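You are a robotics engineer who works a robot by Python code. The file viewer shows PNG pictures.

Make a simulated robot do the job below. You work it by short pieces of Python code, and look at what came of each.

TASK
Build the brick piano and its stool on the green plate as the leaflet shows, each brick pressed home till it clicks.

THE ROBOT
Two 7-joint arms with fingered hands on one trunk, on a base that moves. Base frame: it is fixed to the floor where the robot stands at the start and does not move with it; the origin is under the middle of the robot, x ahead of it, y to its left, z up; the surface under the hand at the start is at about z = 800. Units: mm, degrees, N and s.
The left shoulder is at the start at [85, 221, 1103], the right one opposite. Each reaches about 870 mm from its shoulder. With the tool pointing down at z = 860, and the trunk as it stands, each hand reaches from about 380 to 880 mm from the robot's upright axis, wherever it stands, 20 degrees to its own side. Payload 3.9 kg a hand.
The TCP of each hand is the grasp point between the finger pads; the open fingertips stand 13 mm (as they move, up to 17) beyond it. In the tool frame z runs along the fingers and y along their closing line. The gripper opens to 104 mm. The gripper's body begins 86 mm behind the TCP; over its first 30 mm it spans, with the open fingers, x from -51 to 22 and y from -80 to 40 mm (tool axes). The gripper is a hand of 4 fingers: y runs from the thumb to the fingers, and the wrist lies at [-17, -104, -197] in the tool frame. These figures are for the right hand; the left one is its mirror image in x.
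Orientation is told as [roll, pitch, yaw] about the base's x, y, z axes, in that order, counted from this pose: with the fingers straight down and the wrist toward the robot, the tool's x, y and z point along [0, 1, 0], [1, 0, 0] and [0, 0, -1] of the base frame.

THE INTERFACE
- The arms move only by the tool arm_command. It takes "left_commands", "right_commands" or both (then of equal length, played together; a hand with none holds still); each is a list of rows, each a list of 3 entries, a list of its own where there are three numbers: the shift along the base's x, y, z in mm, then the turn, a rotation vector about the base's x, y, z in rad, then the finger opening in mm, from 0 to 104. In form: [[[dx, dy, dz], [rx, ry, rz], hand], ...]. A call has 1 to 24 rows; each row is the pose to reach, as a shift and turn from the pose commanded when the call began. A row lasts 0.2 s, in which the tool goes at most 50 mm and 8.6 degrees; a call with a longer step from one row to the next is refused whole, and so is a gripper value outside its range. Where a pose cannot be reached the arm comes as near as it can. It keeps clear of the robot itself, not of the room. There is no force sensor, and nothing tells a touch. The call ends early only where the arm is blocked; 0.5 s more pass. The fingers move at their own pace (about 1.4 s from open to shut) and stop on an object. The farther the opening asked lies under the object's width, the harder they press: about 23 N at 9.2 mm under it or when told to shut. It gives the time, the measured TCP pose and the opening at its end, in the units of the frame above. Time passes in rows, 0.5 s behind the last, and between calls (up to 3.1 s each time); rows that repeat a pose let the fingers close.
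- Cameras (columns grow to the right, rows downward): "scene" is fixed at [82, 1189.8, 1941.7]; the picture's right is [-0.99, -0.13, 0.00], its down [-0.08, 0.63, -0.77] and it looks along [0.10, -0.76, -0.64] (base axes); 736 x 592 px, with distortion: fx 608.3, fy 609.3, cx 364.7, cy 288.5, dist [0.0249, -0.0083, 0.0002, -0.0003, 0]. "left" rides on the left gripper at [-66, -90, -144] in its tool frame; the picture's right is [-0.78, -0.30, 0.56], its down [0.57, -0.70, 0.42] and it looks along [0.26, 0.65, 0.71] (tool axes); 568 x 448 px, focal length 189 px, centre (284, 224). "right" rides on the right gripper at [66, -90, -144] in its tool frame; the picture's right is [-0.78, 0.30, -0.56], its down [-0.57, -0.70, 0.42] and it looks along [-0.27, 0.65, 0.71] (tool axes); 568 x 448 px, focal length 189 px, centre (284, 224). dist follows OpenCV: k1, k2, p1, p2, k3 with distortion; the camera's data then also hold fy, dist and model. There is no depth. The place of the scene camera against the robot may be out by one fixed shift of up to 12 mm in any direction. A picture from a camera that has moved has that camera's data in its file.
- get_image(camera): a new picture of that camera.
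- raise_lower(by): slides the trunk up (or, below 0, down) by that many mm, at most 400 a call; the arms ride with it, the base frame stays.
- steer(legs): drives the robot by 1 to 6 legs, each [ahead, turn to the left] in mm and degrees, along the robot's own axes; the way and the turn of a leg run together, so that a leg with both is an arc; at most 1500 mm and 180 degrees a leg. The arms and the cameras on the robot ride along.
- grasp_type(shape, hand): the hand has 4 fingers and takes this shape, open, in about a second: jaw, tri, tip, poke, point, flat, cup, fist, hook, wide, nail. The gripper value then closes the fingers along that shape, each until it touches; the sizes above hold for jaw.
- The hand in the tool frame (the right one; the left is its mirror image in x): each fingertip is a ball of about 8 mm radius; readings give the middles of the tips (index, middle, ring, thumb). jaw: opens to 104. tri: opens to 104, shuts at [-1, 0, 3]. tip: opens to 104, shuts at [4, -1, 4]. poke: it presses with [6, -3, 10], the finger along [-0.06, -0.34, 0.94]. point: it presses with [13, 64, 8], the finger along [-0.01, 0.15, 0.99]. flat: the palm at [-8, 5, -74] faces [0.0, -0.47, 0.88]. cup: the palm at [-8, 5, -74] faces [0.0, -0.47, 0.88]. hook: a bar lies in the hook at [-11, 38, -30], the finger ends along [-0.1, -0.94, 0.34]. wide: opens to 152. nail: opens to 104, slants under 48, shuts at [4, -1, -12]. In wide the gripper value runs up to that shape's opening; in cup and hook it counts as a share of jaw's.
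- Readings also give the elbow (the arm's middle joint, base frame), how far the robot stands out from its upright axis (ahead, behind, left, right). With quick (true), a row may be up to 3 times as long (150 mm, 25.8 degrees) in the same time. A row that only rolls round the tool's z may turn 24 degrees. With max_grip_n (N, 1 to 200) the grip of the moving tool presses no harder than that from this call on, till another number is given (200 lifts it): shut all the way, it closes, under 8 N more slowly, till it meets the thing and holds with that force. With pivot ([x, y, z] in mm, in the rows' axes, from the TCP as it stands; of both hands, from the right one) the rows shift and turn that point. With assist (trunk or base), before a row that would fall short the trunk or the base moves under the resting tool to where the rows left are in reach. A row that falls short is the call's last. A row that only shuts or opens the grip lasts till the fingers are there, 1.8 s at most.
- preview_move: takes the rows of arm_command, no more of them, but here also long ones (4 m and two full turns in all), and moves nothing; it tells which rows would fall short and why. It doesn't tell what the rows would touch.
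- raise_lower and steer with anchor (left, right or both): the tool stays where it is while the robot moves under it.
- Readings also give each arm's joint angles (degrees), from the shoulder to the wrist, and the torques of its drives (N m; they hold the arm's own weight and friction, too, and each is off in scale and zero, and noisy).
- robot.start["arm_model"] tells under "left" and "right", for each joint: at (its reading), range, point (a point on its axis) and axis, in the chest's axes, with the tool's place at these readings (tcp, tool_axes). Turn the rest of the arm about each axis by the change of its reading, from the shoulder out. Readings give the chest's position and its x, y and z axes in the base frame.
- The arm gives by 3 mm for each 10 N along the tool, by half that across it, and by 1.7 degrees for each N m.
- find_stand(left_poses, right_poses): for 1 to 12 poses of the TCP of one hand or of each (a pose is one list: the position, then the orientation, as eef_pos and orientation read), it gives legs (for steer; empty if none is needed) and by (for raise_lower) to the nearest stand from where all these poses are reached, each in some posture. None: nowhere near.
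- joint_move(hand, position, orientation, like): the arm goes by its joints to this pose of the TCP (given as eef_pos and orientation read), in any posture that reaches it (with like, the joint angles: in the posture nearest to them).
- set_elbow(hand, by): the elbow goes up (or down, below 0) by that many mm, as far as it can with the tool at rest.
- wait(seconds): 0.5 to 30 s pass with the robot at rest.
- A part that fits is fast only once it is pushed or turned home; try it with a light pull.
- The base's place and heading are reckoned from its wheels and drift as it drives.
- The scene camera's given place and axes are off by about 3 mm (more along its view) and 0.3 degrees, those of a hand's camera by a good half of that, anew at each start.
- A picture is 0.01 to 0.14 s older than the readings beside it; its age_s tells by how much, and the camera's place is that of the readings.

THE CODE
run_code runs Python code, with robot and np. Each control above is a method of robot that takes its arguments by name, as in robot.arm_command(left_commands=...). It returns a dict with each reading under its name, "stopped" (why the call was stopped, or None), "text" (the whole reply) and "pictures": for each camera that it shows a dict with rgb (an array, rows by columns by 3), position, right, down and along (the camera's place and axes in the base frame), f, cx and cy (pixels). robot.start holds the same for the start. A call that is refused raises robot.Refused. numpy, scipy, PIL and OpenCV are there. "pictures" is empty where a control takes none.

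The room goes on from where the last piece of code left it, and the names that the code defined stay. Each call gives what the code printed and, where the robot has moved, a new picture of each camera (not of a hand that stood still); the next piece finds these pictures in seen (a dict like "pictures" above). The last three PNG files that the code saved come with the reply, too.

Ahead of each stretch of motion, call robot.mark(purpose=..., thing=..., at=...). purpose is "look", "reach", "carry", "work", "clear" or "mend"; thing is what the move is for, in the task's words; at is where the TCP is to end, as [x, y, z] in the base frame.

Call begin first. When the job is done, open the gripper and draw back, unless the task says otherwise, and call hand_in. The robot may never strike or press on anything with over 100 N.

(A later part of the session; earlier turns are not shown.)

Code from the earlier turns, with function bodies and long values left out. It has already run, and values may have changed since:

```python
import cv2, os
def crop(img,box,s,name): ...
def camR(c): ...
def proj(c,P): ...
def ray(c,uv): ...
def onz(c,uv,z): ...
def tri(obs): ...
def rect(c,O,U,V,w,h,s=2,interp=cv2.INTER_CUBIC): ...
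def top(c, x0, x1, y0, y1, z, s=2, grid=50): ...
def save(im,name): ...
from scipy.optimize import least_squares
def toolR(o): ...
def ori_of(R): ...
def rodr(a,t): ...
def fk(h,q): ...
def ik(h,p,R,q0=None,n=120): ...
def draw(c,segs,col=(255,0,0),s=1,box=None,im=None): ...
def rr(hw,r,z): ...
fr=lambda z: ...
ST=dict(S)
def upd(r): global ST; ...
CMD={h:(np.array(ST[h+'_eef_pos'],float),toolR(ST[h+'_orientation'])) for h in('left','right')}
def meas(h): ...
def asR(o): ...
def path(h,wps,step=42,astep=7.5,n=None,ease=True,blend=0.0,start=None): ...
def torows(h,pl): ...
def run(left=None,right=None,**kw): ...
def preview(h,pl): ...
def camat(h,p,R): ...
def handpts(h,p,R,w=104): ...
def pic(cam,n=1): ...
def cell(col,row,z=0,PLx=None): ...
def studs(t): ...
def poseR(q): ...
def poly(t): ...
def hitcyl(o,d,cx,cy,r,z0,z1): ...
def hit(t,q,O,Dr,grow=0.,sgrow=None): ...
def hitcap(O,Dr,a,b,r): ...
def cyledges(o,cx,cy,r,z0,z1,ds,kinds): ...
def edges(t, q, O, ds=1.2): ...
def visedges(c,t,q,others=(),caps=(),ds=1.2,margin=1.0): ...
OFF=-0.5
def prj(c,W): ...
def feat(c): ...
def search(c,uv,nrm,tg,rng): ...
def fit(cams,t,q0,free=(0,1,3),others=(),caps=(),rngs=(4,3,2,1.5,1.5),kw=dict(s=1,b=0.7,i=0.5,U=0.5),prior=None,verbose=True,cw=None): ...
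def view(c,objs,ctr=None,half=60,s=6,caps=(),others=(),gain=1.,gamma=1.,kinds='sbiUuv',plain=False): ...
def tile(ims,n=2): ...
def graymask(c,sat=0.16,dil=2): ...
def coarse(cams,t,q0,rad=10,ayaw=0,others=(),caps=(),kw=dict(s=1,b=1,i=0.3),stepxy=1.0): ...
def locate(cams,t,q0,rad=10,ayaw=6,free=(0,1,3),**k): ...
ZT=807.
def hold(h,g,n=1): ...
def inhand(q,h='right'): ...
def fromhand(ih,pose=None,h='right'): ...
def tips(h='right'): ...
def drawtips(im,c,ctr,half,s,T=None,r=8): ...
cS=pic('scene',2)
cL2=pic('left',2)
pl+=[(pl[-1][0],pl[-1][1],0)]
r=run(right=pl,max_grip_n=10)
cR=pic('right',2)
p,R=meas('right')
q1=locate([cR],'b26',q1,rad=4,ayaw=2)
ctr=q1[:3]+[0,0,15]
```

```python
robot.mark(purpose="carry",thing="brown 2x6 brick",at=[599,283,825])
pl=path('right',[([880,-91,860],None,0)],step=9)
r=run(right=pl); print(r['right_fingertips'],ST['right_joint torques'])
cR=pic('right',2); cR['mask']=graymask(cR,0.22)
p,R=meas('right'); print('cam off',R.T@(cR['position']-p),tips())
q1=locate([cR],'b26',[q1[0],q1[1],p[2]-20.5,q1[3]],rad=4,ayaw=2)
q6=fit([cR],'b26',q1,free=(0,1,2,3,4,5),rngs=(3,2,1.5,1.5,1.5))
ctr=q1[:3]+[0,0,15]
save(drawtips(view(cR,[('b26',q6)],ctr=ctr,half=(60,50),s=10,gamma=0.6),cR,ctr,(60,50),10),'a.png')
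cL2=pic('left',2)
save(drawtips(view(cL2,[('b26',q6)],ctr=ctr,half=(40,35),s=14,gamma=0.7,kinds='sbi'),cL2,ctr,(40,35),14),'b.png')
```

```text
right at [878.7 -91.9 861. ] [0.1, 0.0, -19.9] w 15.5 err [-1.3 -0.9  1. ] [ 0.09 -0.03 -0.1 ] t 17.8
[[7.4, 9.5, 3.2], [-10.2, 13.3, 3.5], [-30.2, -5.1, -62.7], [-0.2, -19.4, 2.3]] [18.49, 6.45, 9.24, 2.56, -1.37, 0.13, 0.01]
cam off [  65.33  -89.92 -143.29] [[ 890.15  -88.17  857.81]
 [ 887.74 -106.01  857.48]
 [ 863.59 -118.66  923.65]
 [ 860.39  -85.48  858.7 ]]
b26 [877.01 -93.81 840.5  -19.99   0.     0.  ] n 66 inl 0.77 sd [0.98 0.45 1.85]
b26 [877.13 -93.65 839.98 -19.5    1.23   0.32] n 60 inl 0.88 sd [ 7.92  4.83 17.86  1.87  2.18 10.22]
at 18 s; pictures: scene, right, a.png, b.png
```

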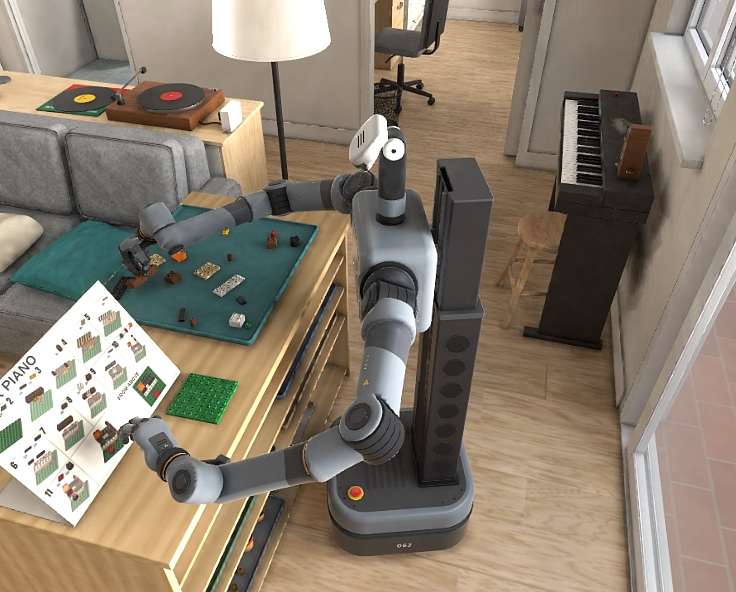

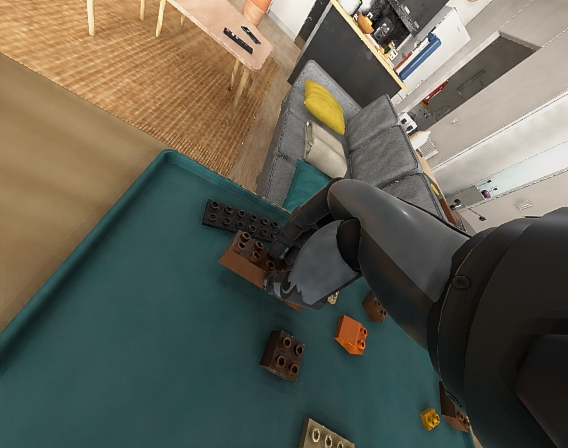

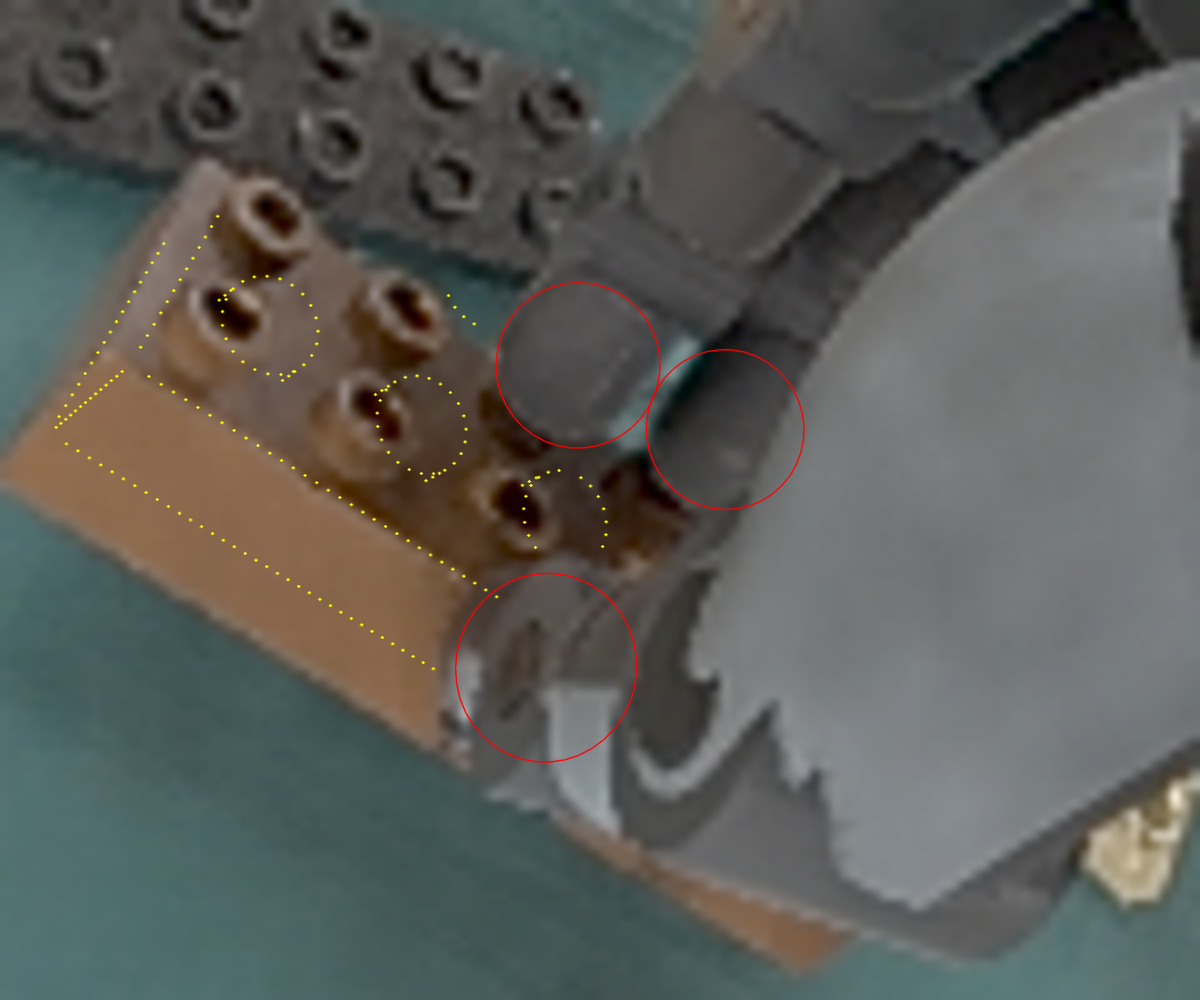

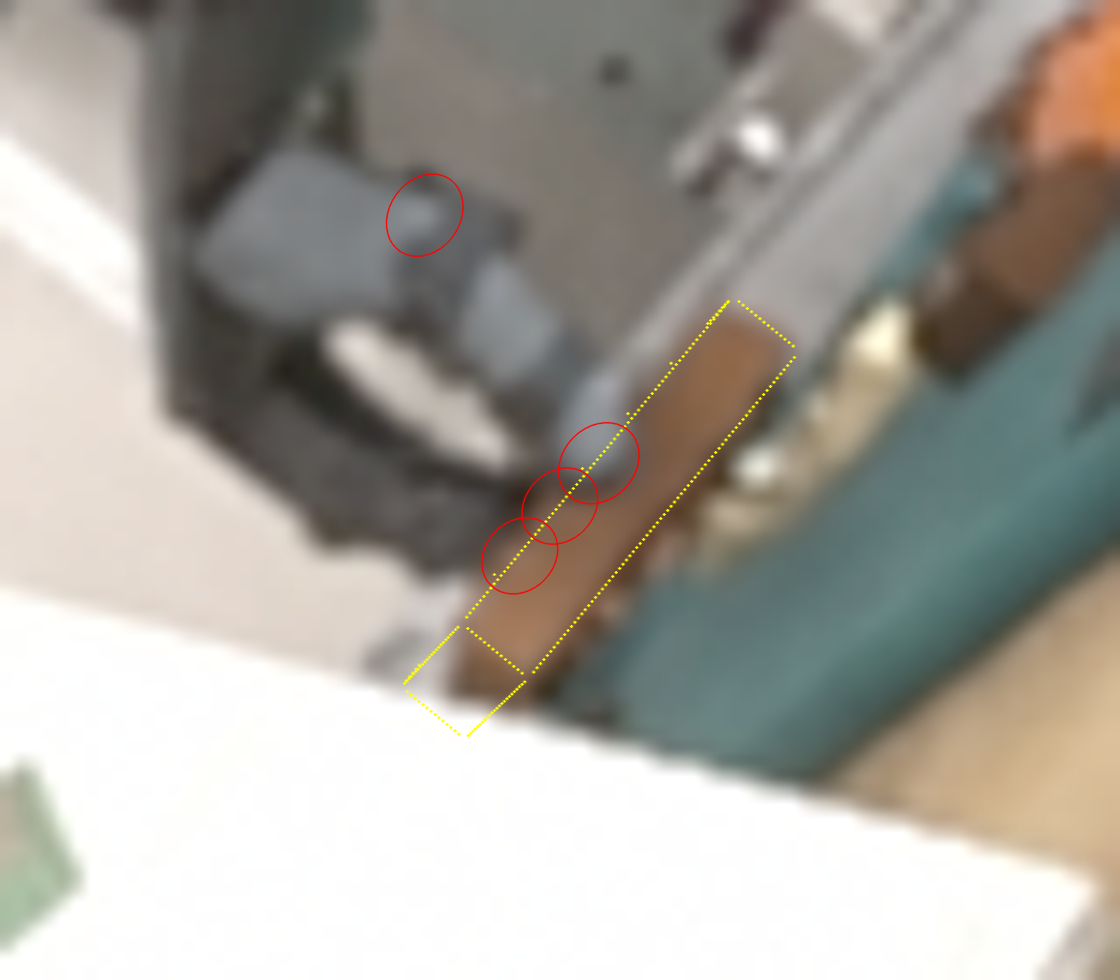

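```python
def pnp(c,t,pts,uv,q0,free=(0,1,2,3,4,5)):
    q=np.r_[q0,0,0][:6].astype(float); free=list(free)
    def f(x):
        qq=q.copy(); qq[free]=x; return (prj(c,np.array(pts,float)@poseR(qq).T+qq[:3])-uv).ravel()
    s=least_squares(f,q[free]); q[free]=s.x; print('pnp',q,'rms',np.sqrt((s.fun**2).mean())); return q
def unview(c,ctr,half,s,xy):
    u=prj(c,np.array(ctr,float)); return (np.array(xy,float)+0.5)/s-0.5+[int(u[0]-half[0]),int(u[1]-half[1])]
uv=unview(cR,ctr,(60,50),10,[(272,215),(405,305),(237,310),(380,410),(520,503),(3,482),(805,975),(205,155),(105,352)])
pts=[(8,40,23.5),(8,24,23.5),(-8,40,23.5),(-8,24,23.5),(-8,8,23.5),(-15.85,47.85,0),(-15.85,-47.85,0),(15.85,47.85,19.2),(-15.85,47.85,19.2)]
q6=pnp(cR,'b26',pts,uv,q6)
print((tips()-q6[:3])@poseR(q6))
save(drawtips(view(cR,[('b26',q6)],ctr=ctr,half=(60,50),s=10,gamma=0.6),cR,ctr,(60,50),10),'a.png')
cS=pic('scene',3)
save(tile([view(cS,[],ctr=ctr+[13,0,25],half=(35,35),s=10,gamma=0.7),view(cS,[],ctr=meas('left')[0]+[0,0,10],half=(35,35),s=10,gamma=0.7)]),'b.png')
save(view(cL2,[],ctr=(275,255),half=(60,60),s=9,gamma=0.7),'c.png')
```

```text
pnp [871.12 -89.94 831.88 -19.93   0.44  23.03] rms 0.3438152008870102
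[[  5.77   8.39  30.57]
 [  9.4   -9.2   31.89]
 [-33.4  -28.91  85.74]
 [-21.17   0.69  20.14]]
at 18 s; pictures: a.png, b.png, c.png
```

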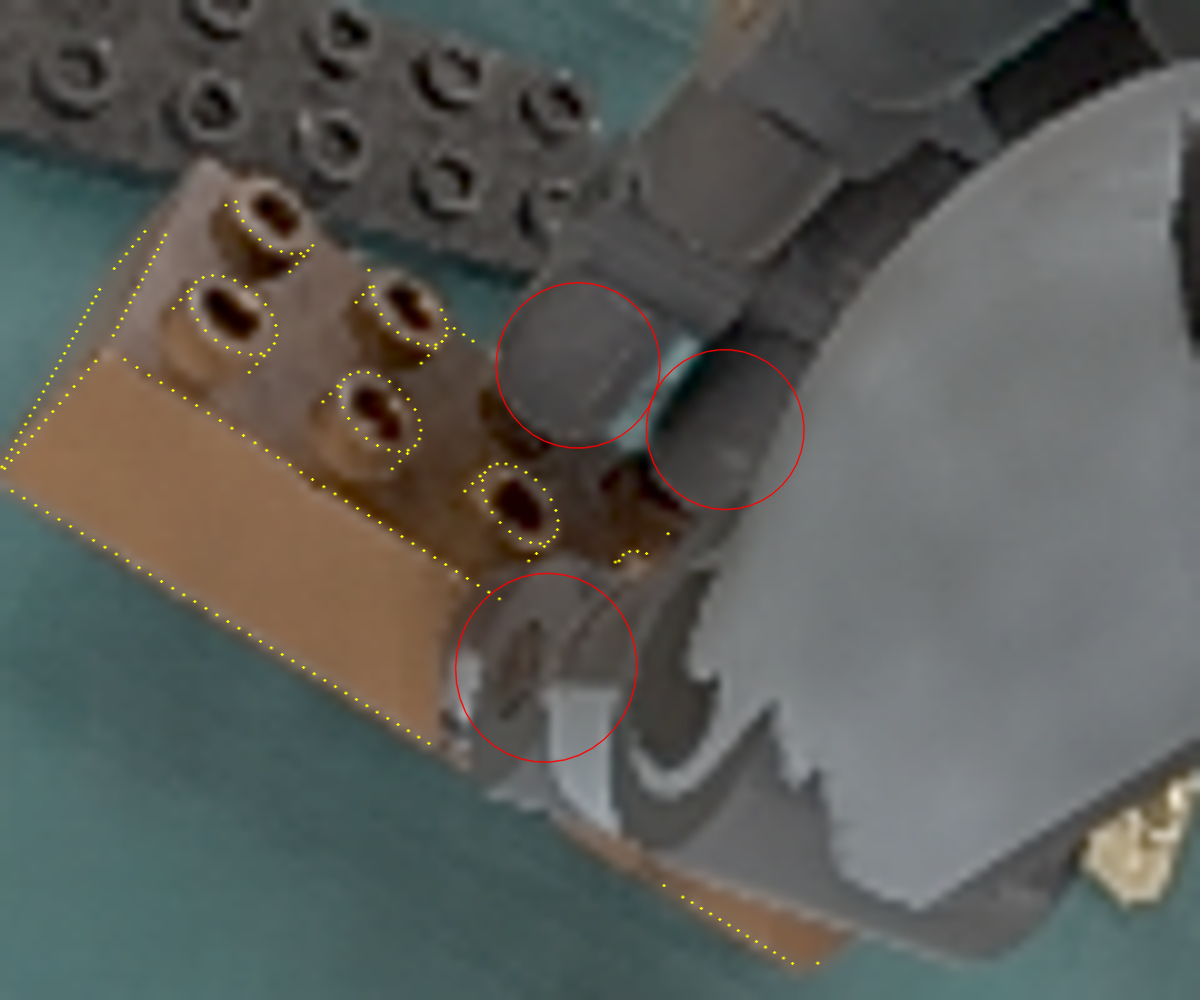

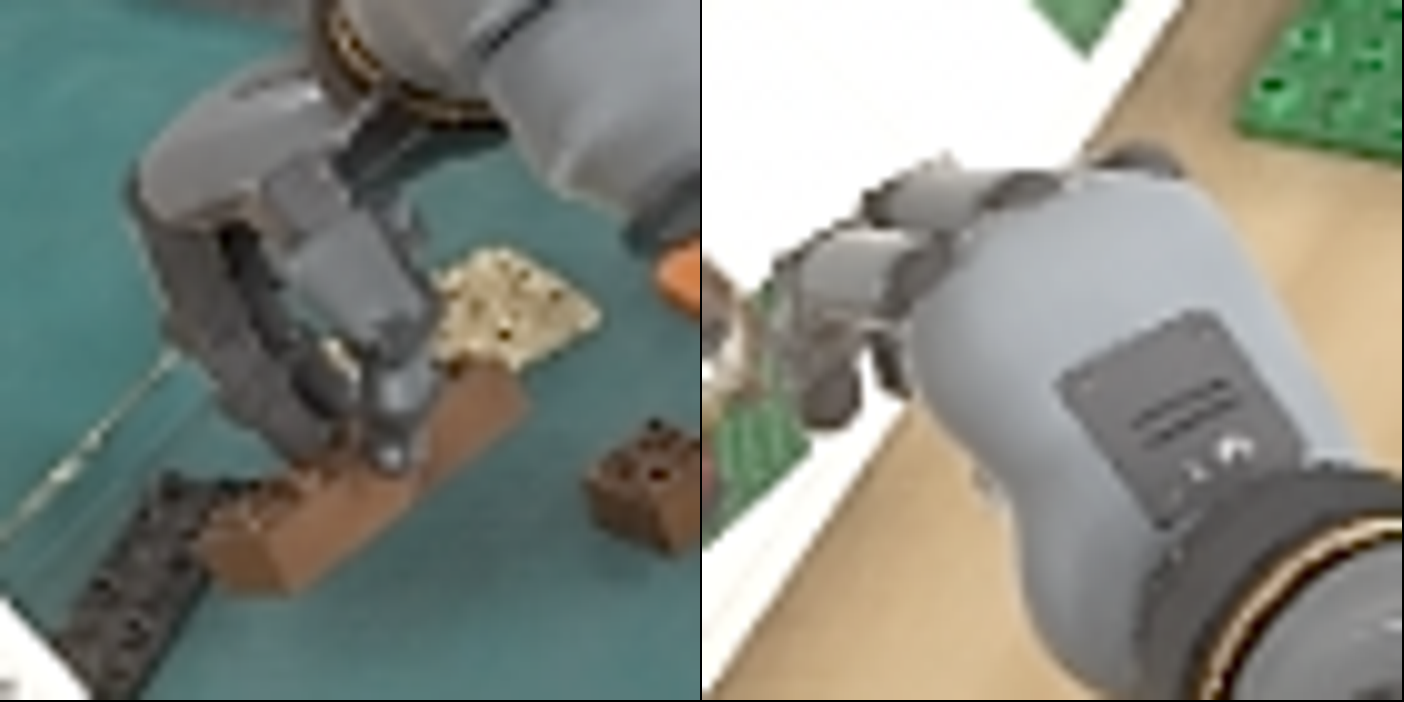

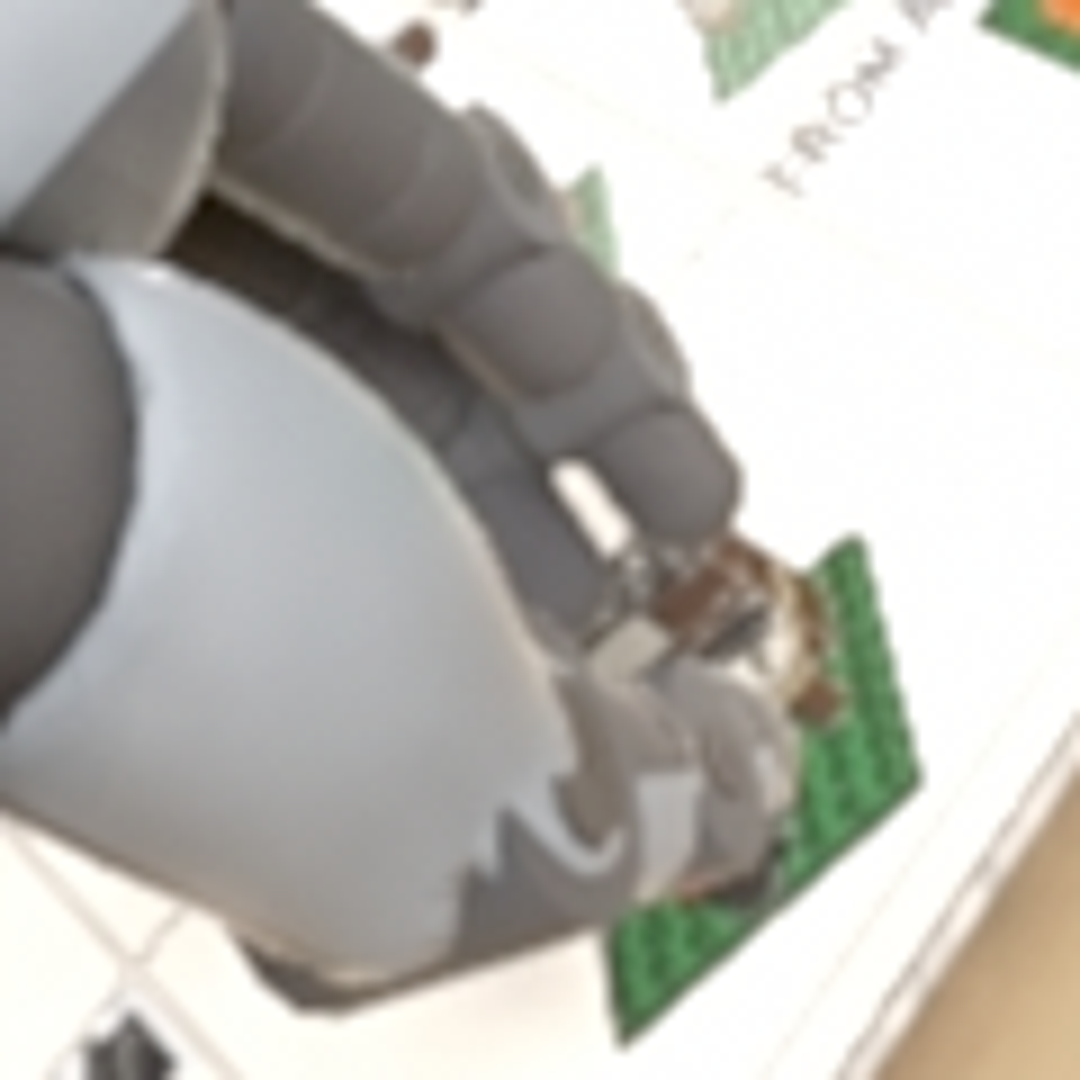

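```python
robot.mark(purpose="mend",thing="brown 2x6 brick",at=[872,-89,822])
pl=path('right',[([877,-90,841],None,0)],step=8)
pl+=[(pl[-1][0],pl[-1][1],48)]
r=run(right=pl); print(r['right_fingertips'])
cR=pic('right',2); cR['mask']=graymask(cR,0.22)
q1=locate([cR],'b26',[870,-89,ZT,-20],rad=8,ayaw=4)
ctr=q1[:3]+[0,0,15]
save(drawtips(view(cR,[('b26',q1)],ctr=ctr,half=(60,50),s=10,gamma=0.6),cR,ctr,(60,50),10),'a.png')
```

```text
right at [875.3 -89.6 841.9] [0.1, 0.0, -19.9] w 48.0 err [-1.7  0.4  0.9] [ 0.09 -0.03 -0.1 ] t 20.1
[[10.2, 30.9, 3.6], [-11.4, 32.5, 3.2], [-29.6, -7.1, -53.0], [-0.6, -32.9, 2.5]]
b26 [870.85 -87.59 807.   -21.56   0.     0.  ] n 184 inl 0.78 sd [0.29 0.33 0.6 ]
at 20 s; pictures: scene, right, a.png
```

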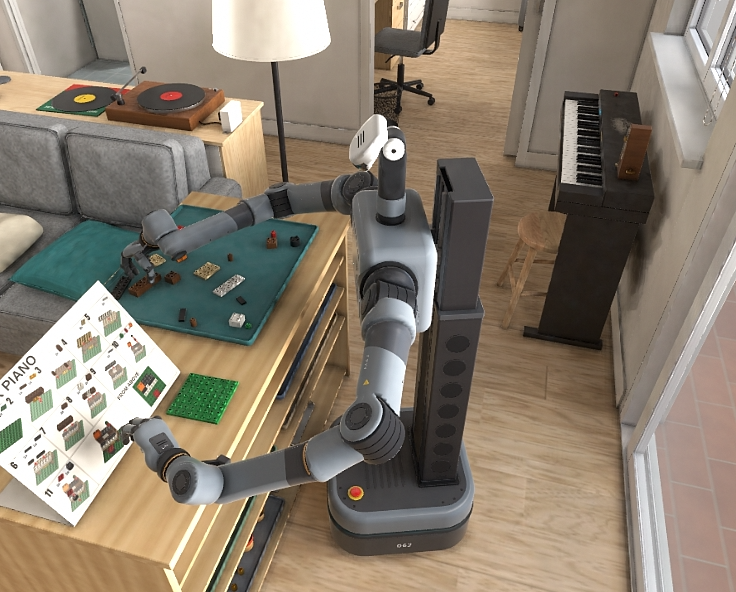

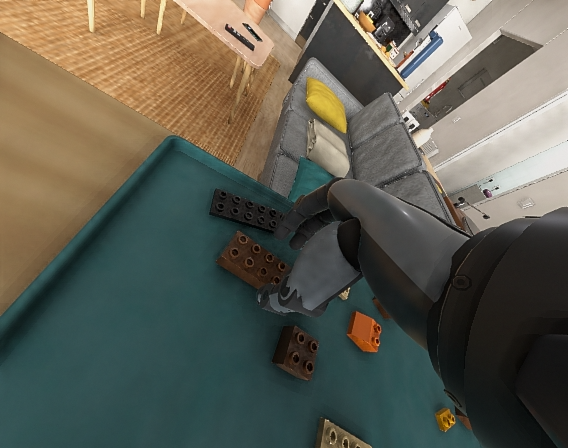

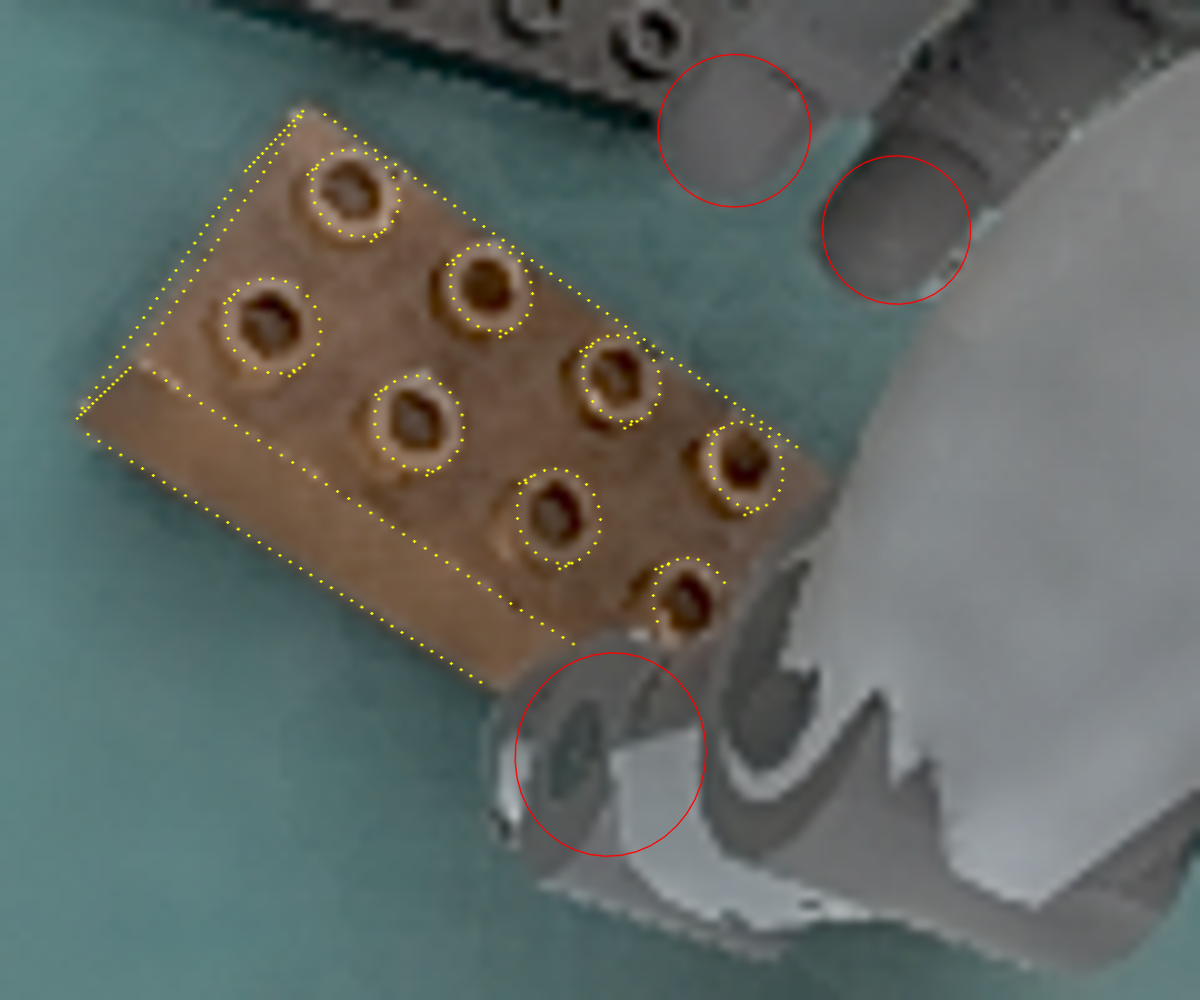

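```python
def jac(h='right'):
    pp,RR,pts,ax=fk(h,ST[h+'_joint angles']); C=np.array(ST['chest axes']).T
    return np.cross(ax,pp-pts)@C.T/1000
print(jac()[:,2])
pl=path('right',[([871.3,-87.6,828],-21.3,42),([871.3,-87.6,821.5],-21.3,38)],step=9)
pl+=[(pl[-1][0],pl[-1][1],29)]
r=run(right=pl); print(r['right_fingertips'],ST['right_joint torques'])
cR=pic('right',2); cR['mask']=graymask(cR,0.22)
q1=locate([cR],'b26',q1,rad=4,ayaw=2)
print((tips()-q1[:3])@poseR(q1))
ctr=q1[:3]+[0,0,15]
save(drawtips(view(cR,[('b26',q1)],ctr=ctr,half=(60,50),s=10,gamma=0.6),cR,ctr,(60,50),10),'a.png')
```

```text
[ 0.63  0.17  0.35  0.15 -0.14  0.04  0.01]
right at [872.4 -88.2 828. ] [0.2, -0.4, -21.3] w 26.9 err [ 1.1 -0.6  6.5] [ 0.04 -0.45  0.  ] t 22.6
[[8.9, 22.5, 4.6], [-11.0, 21.0, 4.2], [-29.7, -6.7, -58.9], [0.6, -19.9, 2.8]] [14.56, 4.09, 6.34, 1.77, -0.02, -0.16, -0.07]
b26 [873.13 -88.65 807.   -21.68   0.     0.  ] n 144 inl 0.89 sd [0.45 0.32 0.84]
[[ 21.62   9.21  16.59]
 [ 20.25 -10.7   16.91]
 [ -7.76 -29.8   79.75]
 [-20.73   0.63  18.06]]
at 23 s; pictures: scene, right, a.png
```

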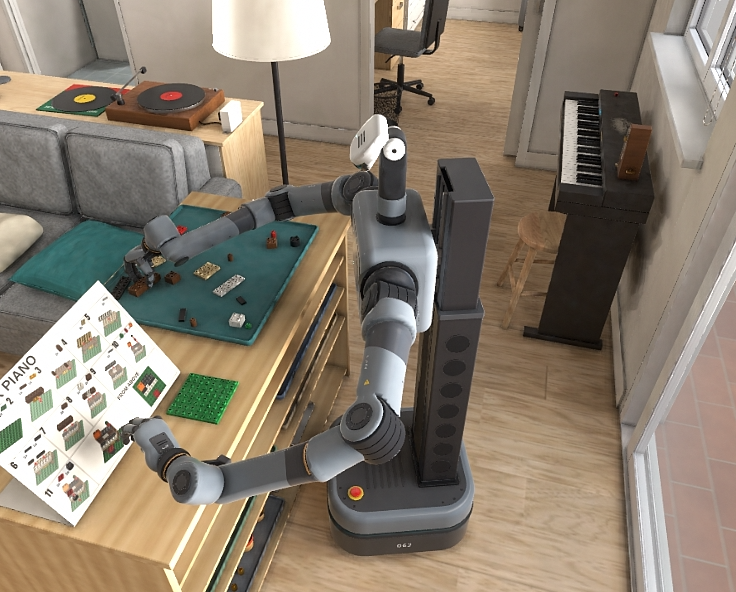

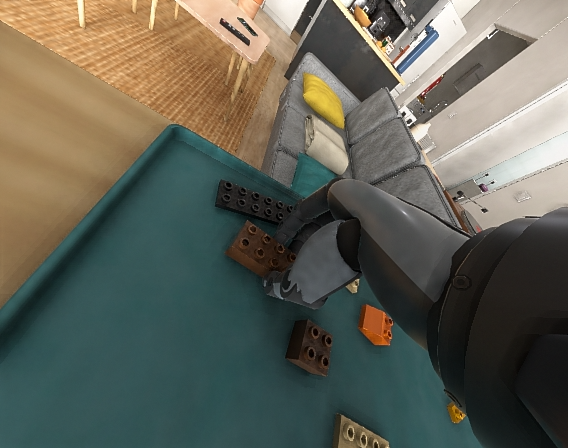

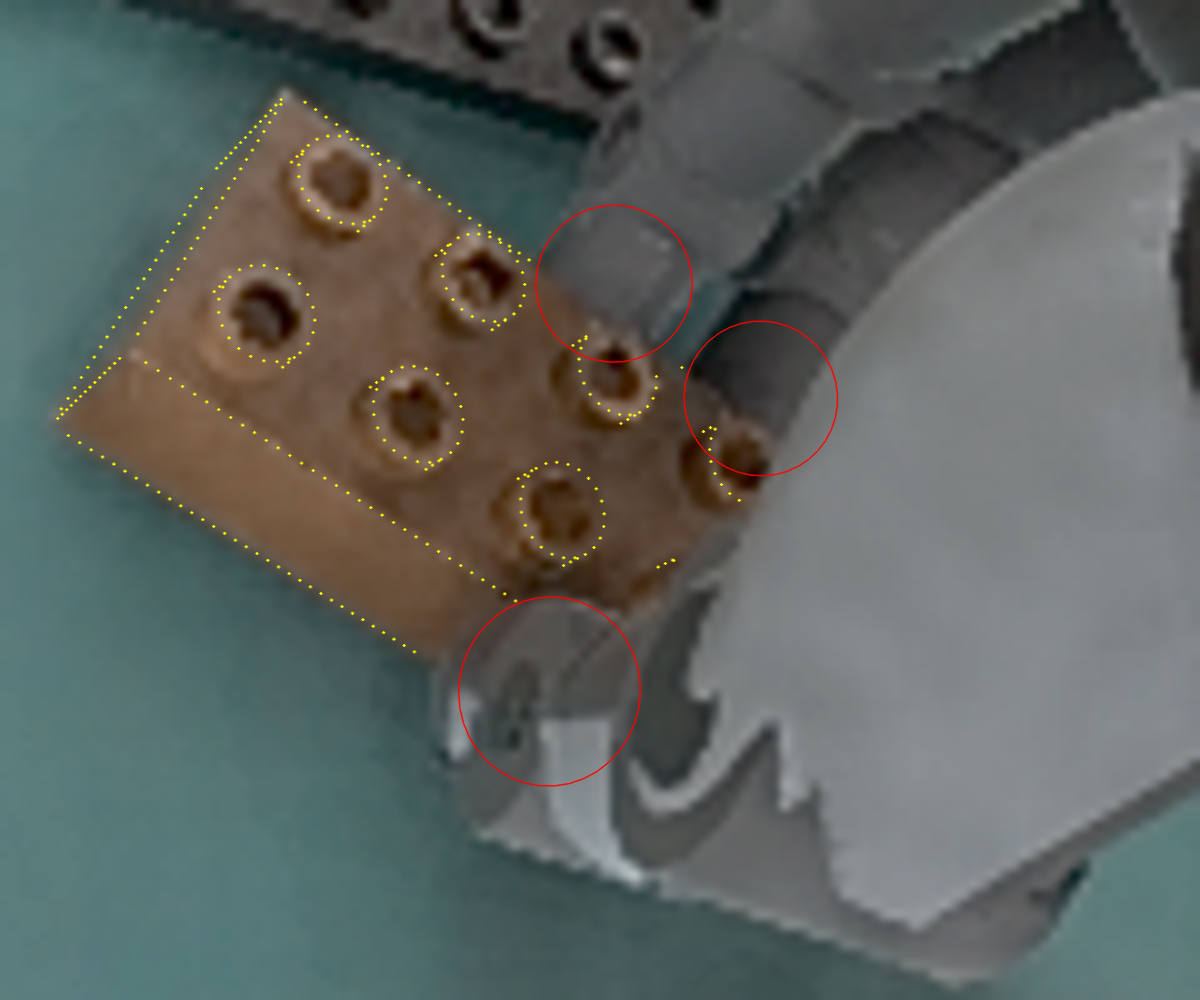

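```python
robot.mark(purpose="carry",thing="brown 2x6 brick",at=[599,283,825])
pl=path('right',[([871.3,-87.6,855],None,29)],step=9)
r=run(right=pl); print(r['right_fingertips'],ST['right_joint torques'])
cR=pic('right',2); cR['mask']=graymask(cR,0.22)
p,R=meas('right')
q6=locate([cR],'b26',[q1[0],q1[1],p[2]-21,q1[3]],rad=4,ayaw=2)
q6=fit([cR],'b26',q6,free=(0,1,2,3,4,5),rngs=(3,2,1.5,1.5,1.5))
print((tips()-q6[:3])@poseR(q6))
ctr=q6[:3]+[0,0,15]
save(drawtips(view(cR,[('b26',q6)],ctr=ctr,half=(60,50),s=10,gamma=0.6),cR,ctr,(60,50),10),'a.png')
cL2=pic('left',3)
save(drawtips(view(cL2,[('b26',q6)],ctr=ctr,half=(40,35),s=14,gamma=0.7,kinds='sbi'),cL2,ctr,(40,35),14),'b.png')
```

```text
right at [870.7 -88.  854.8] [0.1, -0.2, -21.3] w 28.0 err [-0.6 -0.4 -0.2] [ 0.02 -0.22  0.  ] t 24.0
[[8.9, 22.5, 4.6], [-11.0, 21.0, 4.2], [-29.9, -7.2, -54.7], [-0.4, -23.2, 2.2]] [18.75, 4.97, 9.31, 2.1, -1.39, 0.11, 0.03]
b26 [872.18 -87.45 833.8  -22.52   0.     0.  ] n 74 inl 0.55 sd [0.8  0.42 1.69]
b26 [870.45 -86.88 835.34 -23.72  -4.44   9.76] n 100 inl 0.76 sd [ 6.4   4.43 17.85  1.55  2.08  5.02]
[[ 19.94   7.46  19.24]
 [ 19.23 -12.45  17.94]
 [-17.91 -36.69  69.46]
 [-25.06  -3.31  12.9 ]]
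at 24 s; pictures: scene, right, a.png, b.png
```

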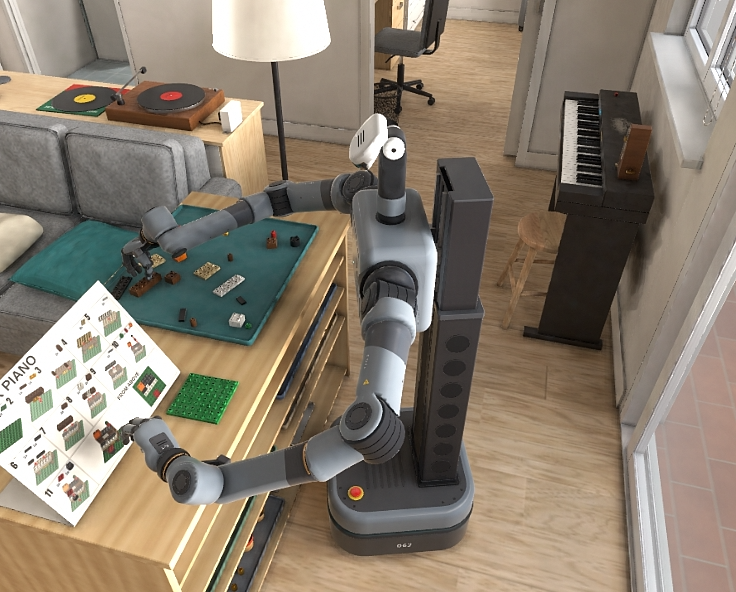

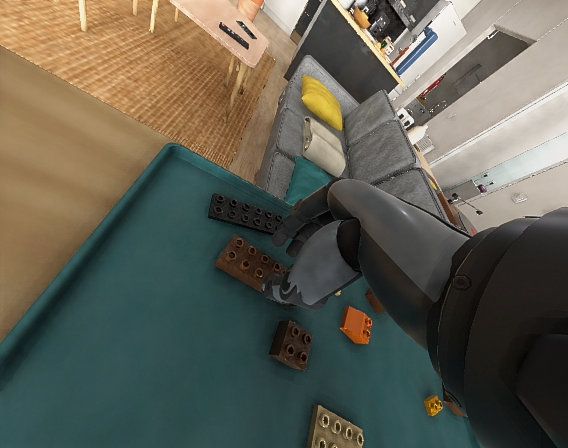

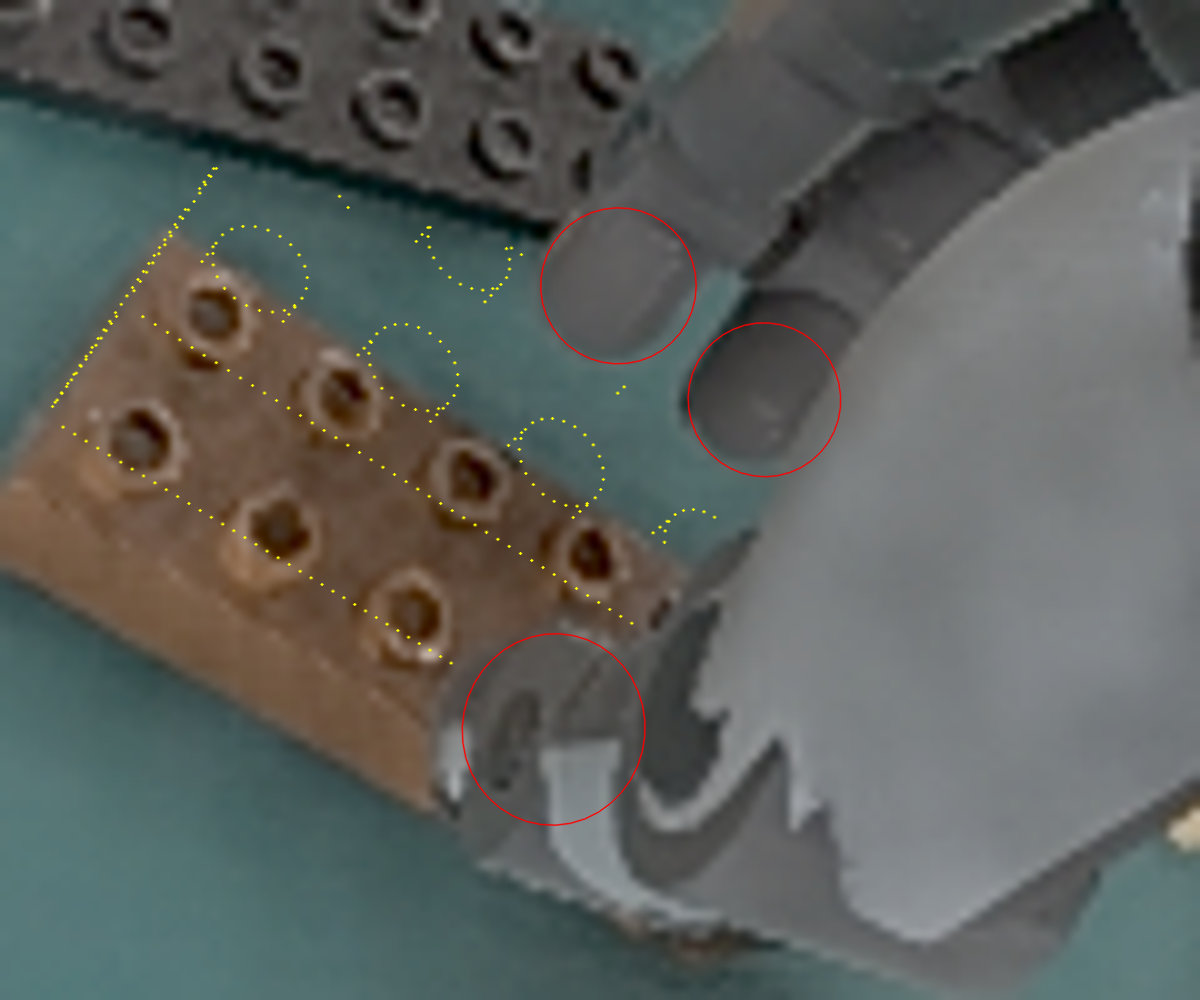

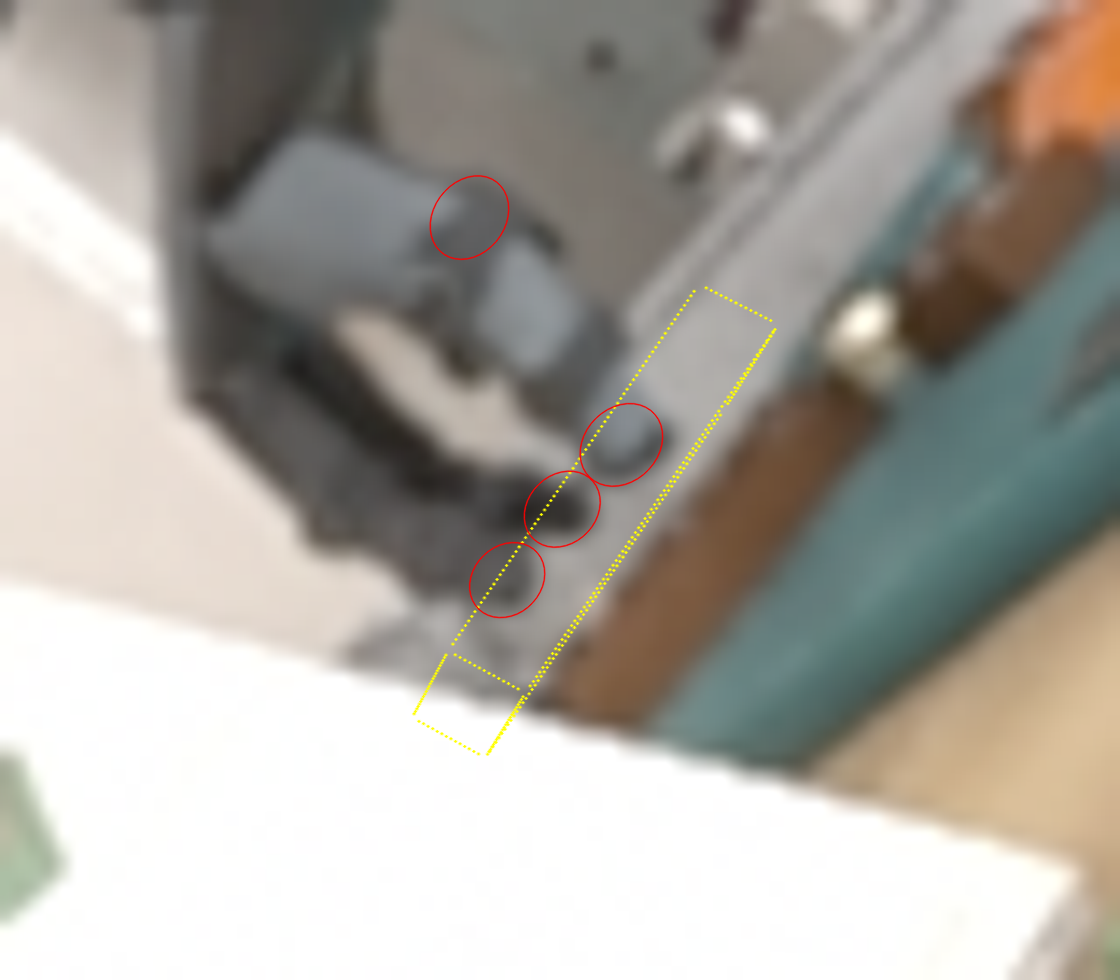

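```python
q1=locate([cR],'b26',[873,-88.5,ZT,-21.7],rad=4,ayaw=2)
def facev(c,q,x,w=130,z0=785,z1=900,s=8,gamma=0.7,T=None):
    R=poseR(np.r_[q[:4],0,0]); O=np.array([q[0],q[1],z1])+R@[x,w/2,0]; U=-R[:,1]
    c2=dict(c); c2['cx']=c['cx']+OFF; c2['cy']=c['cy']+OFF
    im=rect(c2,O,U,[0,0,-1],w,z1-z0,s,cv2.INTER_LANCZOS4); im=((im/255.)**gamma*255).astype(np.uint8)
    for z in range(int(np.ceil(z0/10)*10),int(z1),10):
        r=int((z1-z)*s); cv2.line(im,(0,r),(25,r),(255,255,0),1); cv2.line(im,(im.shape[1]-25,r),(im.shape[1],r),(255,255,0),1); cv2.putText(im,str(z),(28,r+4),0,0.5,(255,255,0),1)
    if T is not None:
        for t in T:
            d=t-c['position']; k=((O-c['position'])@R[:,0])/(d@R[:,0]); X=c['position']+k*d
            cv2.circle(im,(int((X-O)@U*s),int((z1-X[2])*s)),int(8*s*k),(255,0,0),1,cv2.LINE_AA)
    return im
cL2=pic('left',5)
save(facev(cL2,q1,-15.85,T=tips()),'a.png')
cS=pic('scene',4); cS2=dict(cS)
save(drawtips(view(cS,[('b26',q1)],ctr=q1[:3]+[0,0,30],half=(35,35),s=14,gamma=0.7,kinds='sbi'),cS,q1[:3]+[0,0,30],(35,35),14),'b.png')
```

```text
b26 [868.92 -87.1  807.   -21.     0.     0.  ] n 182 inl 0.88 sd [0.23 0.28 0.51]
at 24 s; pictures: a.png, b.png
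```

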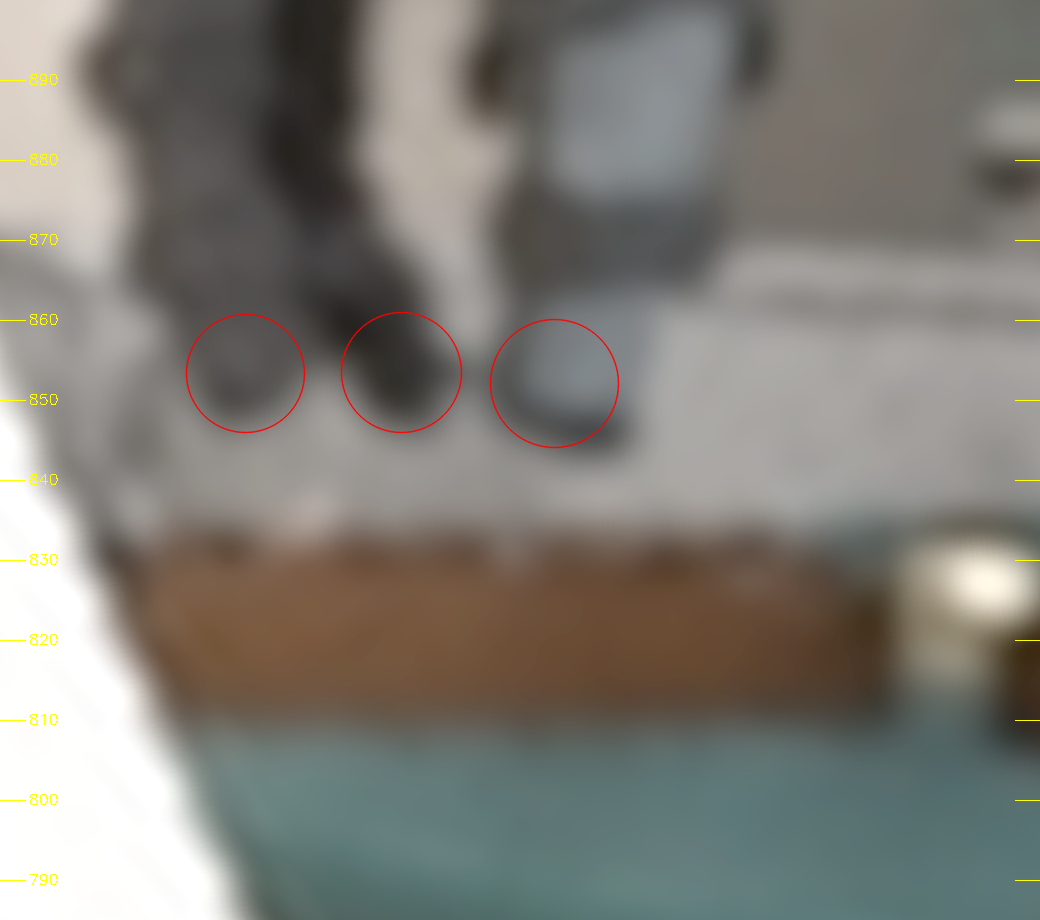

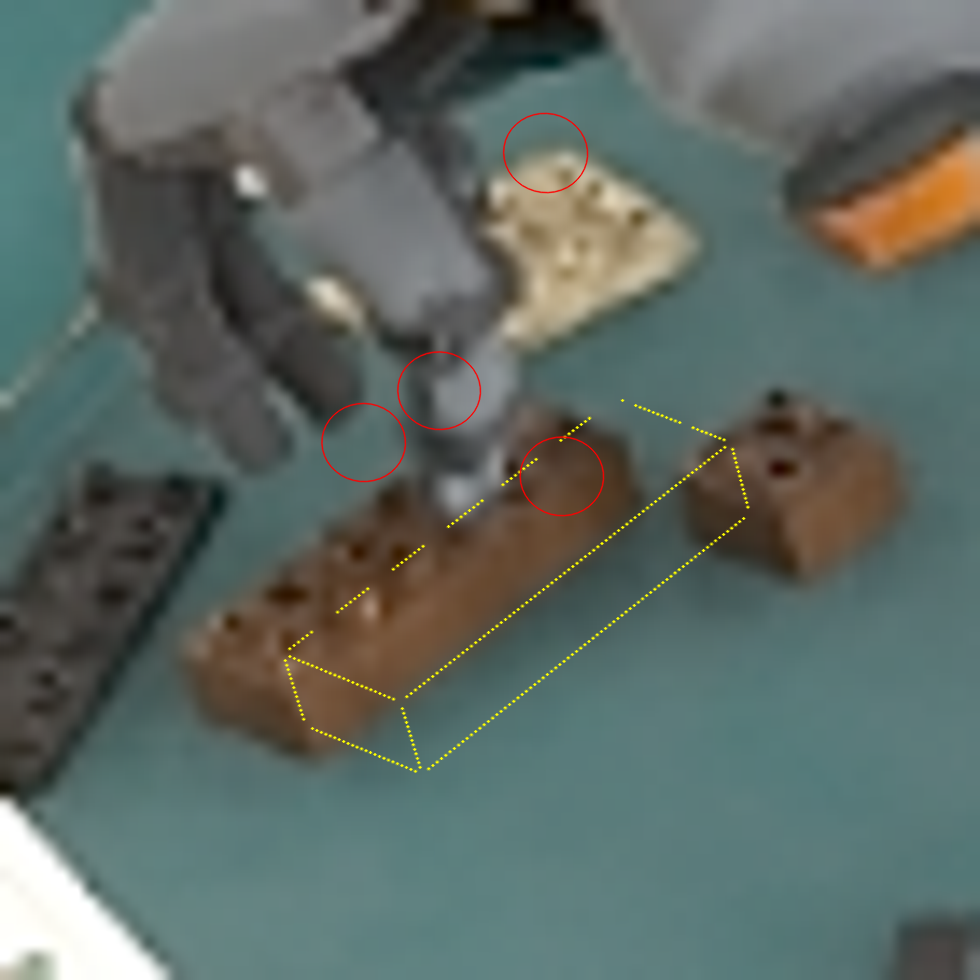

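```python
robot.mark(purpose="mend",thing="brown 2x6 brick",at=[869,-87,822])
pl=path('right',[([870,-87.3,845],-21,44),([870,-87.3,822],-21,44)],step=10)
r=run(right=pl); print(r['right_fingertips'],ST['right_joint torques'])
ims=[]
def log():
    c=pic('right'); ims.append(view(c,[],ctr=(278,262),half=(45,45),s=6,gamma=0.6)); return c
log()
for g in (38,34,31):
    r=run(right=hold('right',g,1)); print(g,r['right_fingertips'],ST['right_joint torques']); log()
    if ST['right_eef_pos'][2]>825: break
save(tile(ims),'a.png')
```

```text
right at [869.8 -87.7 823.4] [0.1, -0.1, -21.3] w 41.3 err [-0.2 -0.4  1.4] [ 0.06 -0.13 -0.3 ] t 25.3
[[9.0, 29.2, 4.0], [-10.7, 29.8, 3.4], [-29.9, -7.2, -54.7], [0.1, -31.3, 2.6]] [17.92, 5.42, 9.1, 2.34, -1.49, 0.21, 0.02]
right at [869.9 -87.6 823.5] [0.1, -0.1, -21.3] w 36.4 err [-0.1 -0.3  1.5] [ 0.06 -0.13 -0.3 ] t 26.0
38 [[9.3, 26.2, 4.1], [-11.1, 26.4, 4.0], [-30.0, -6.9, -52.9], [-0.2, -24.8, 2.8]] [18.57, 5.87, 9.06, 2.35, -1.41, 0.14, 0.07]
right at [869.9 -87.6 823.6] [0.1, -0.1, -21.3] w 32.3 err [-0.1 -0.3  1.6] [ 0.06 -0.13 -0.3 ] t 26.9
34 [[9.2, 24.8, 3.9], [-10.9, 24.9, 4.4], [-30.0, -6.9, -52.9], [-0.2, -24.8, 2.8]] [18.18, 5.64, 8.8, 2.63, -1.48, 0.25, 0.03]
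right at [870.1 -87.8 823.7] [0.1, -0.1, -21.3] w 31.0 err [ 0.1 -0.5  1.7] [ 0.06 -0.13 -0.3 ] t 27.8
31 [[8.9, 24.5, 4.0], [-11.5, 23.1, 3.6], [-30.0, -6.9, -52.9], [0.1, -23.9, 2.6]] [17.5, 5.14, 8.68, 2.2, -1.32, 0.18, -0.02]
at 28 s; pictures: scene, right, a.png
```

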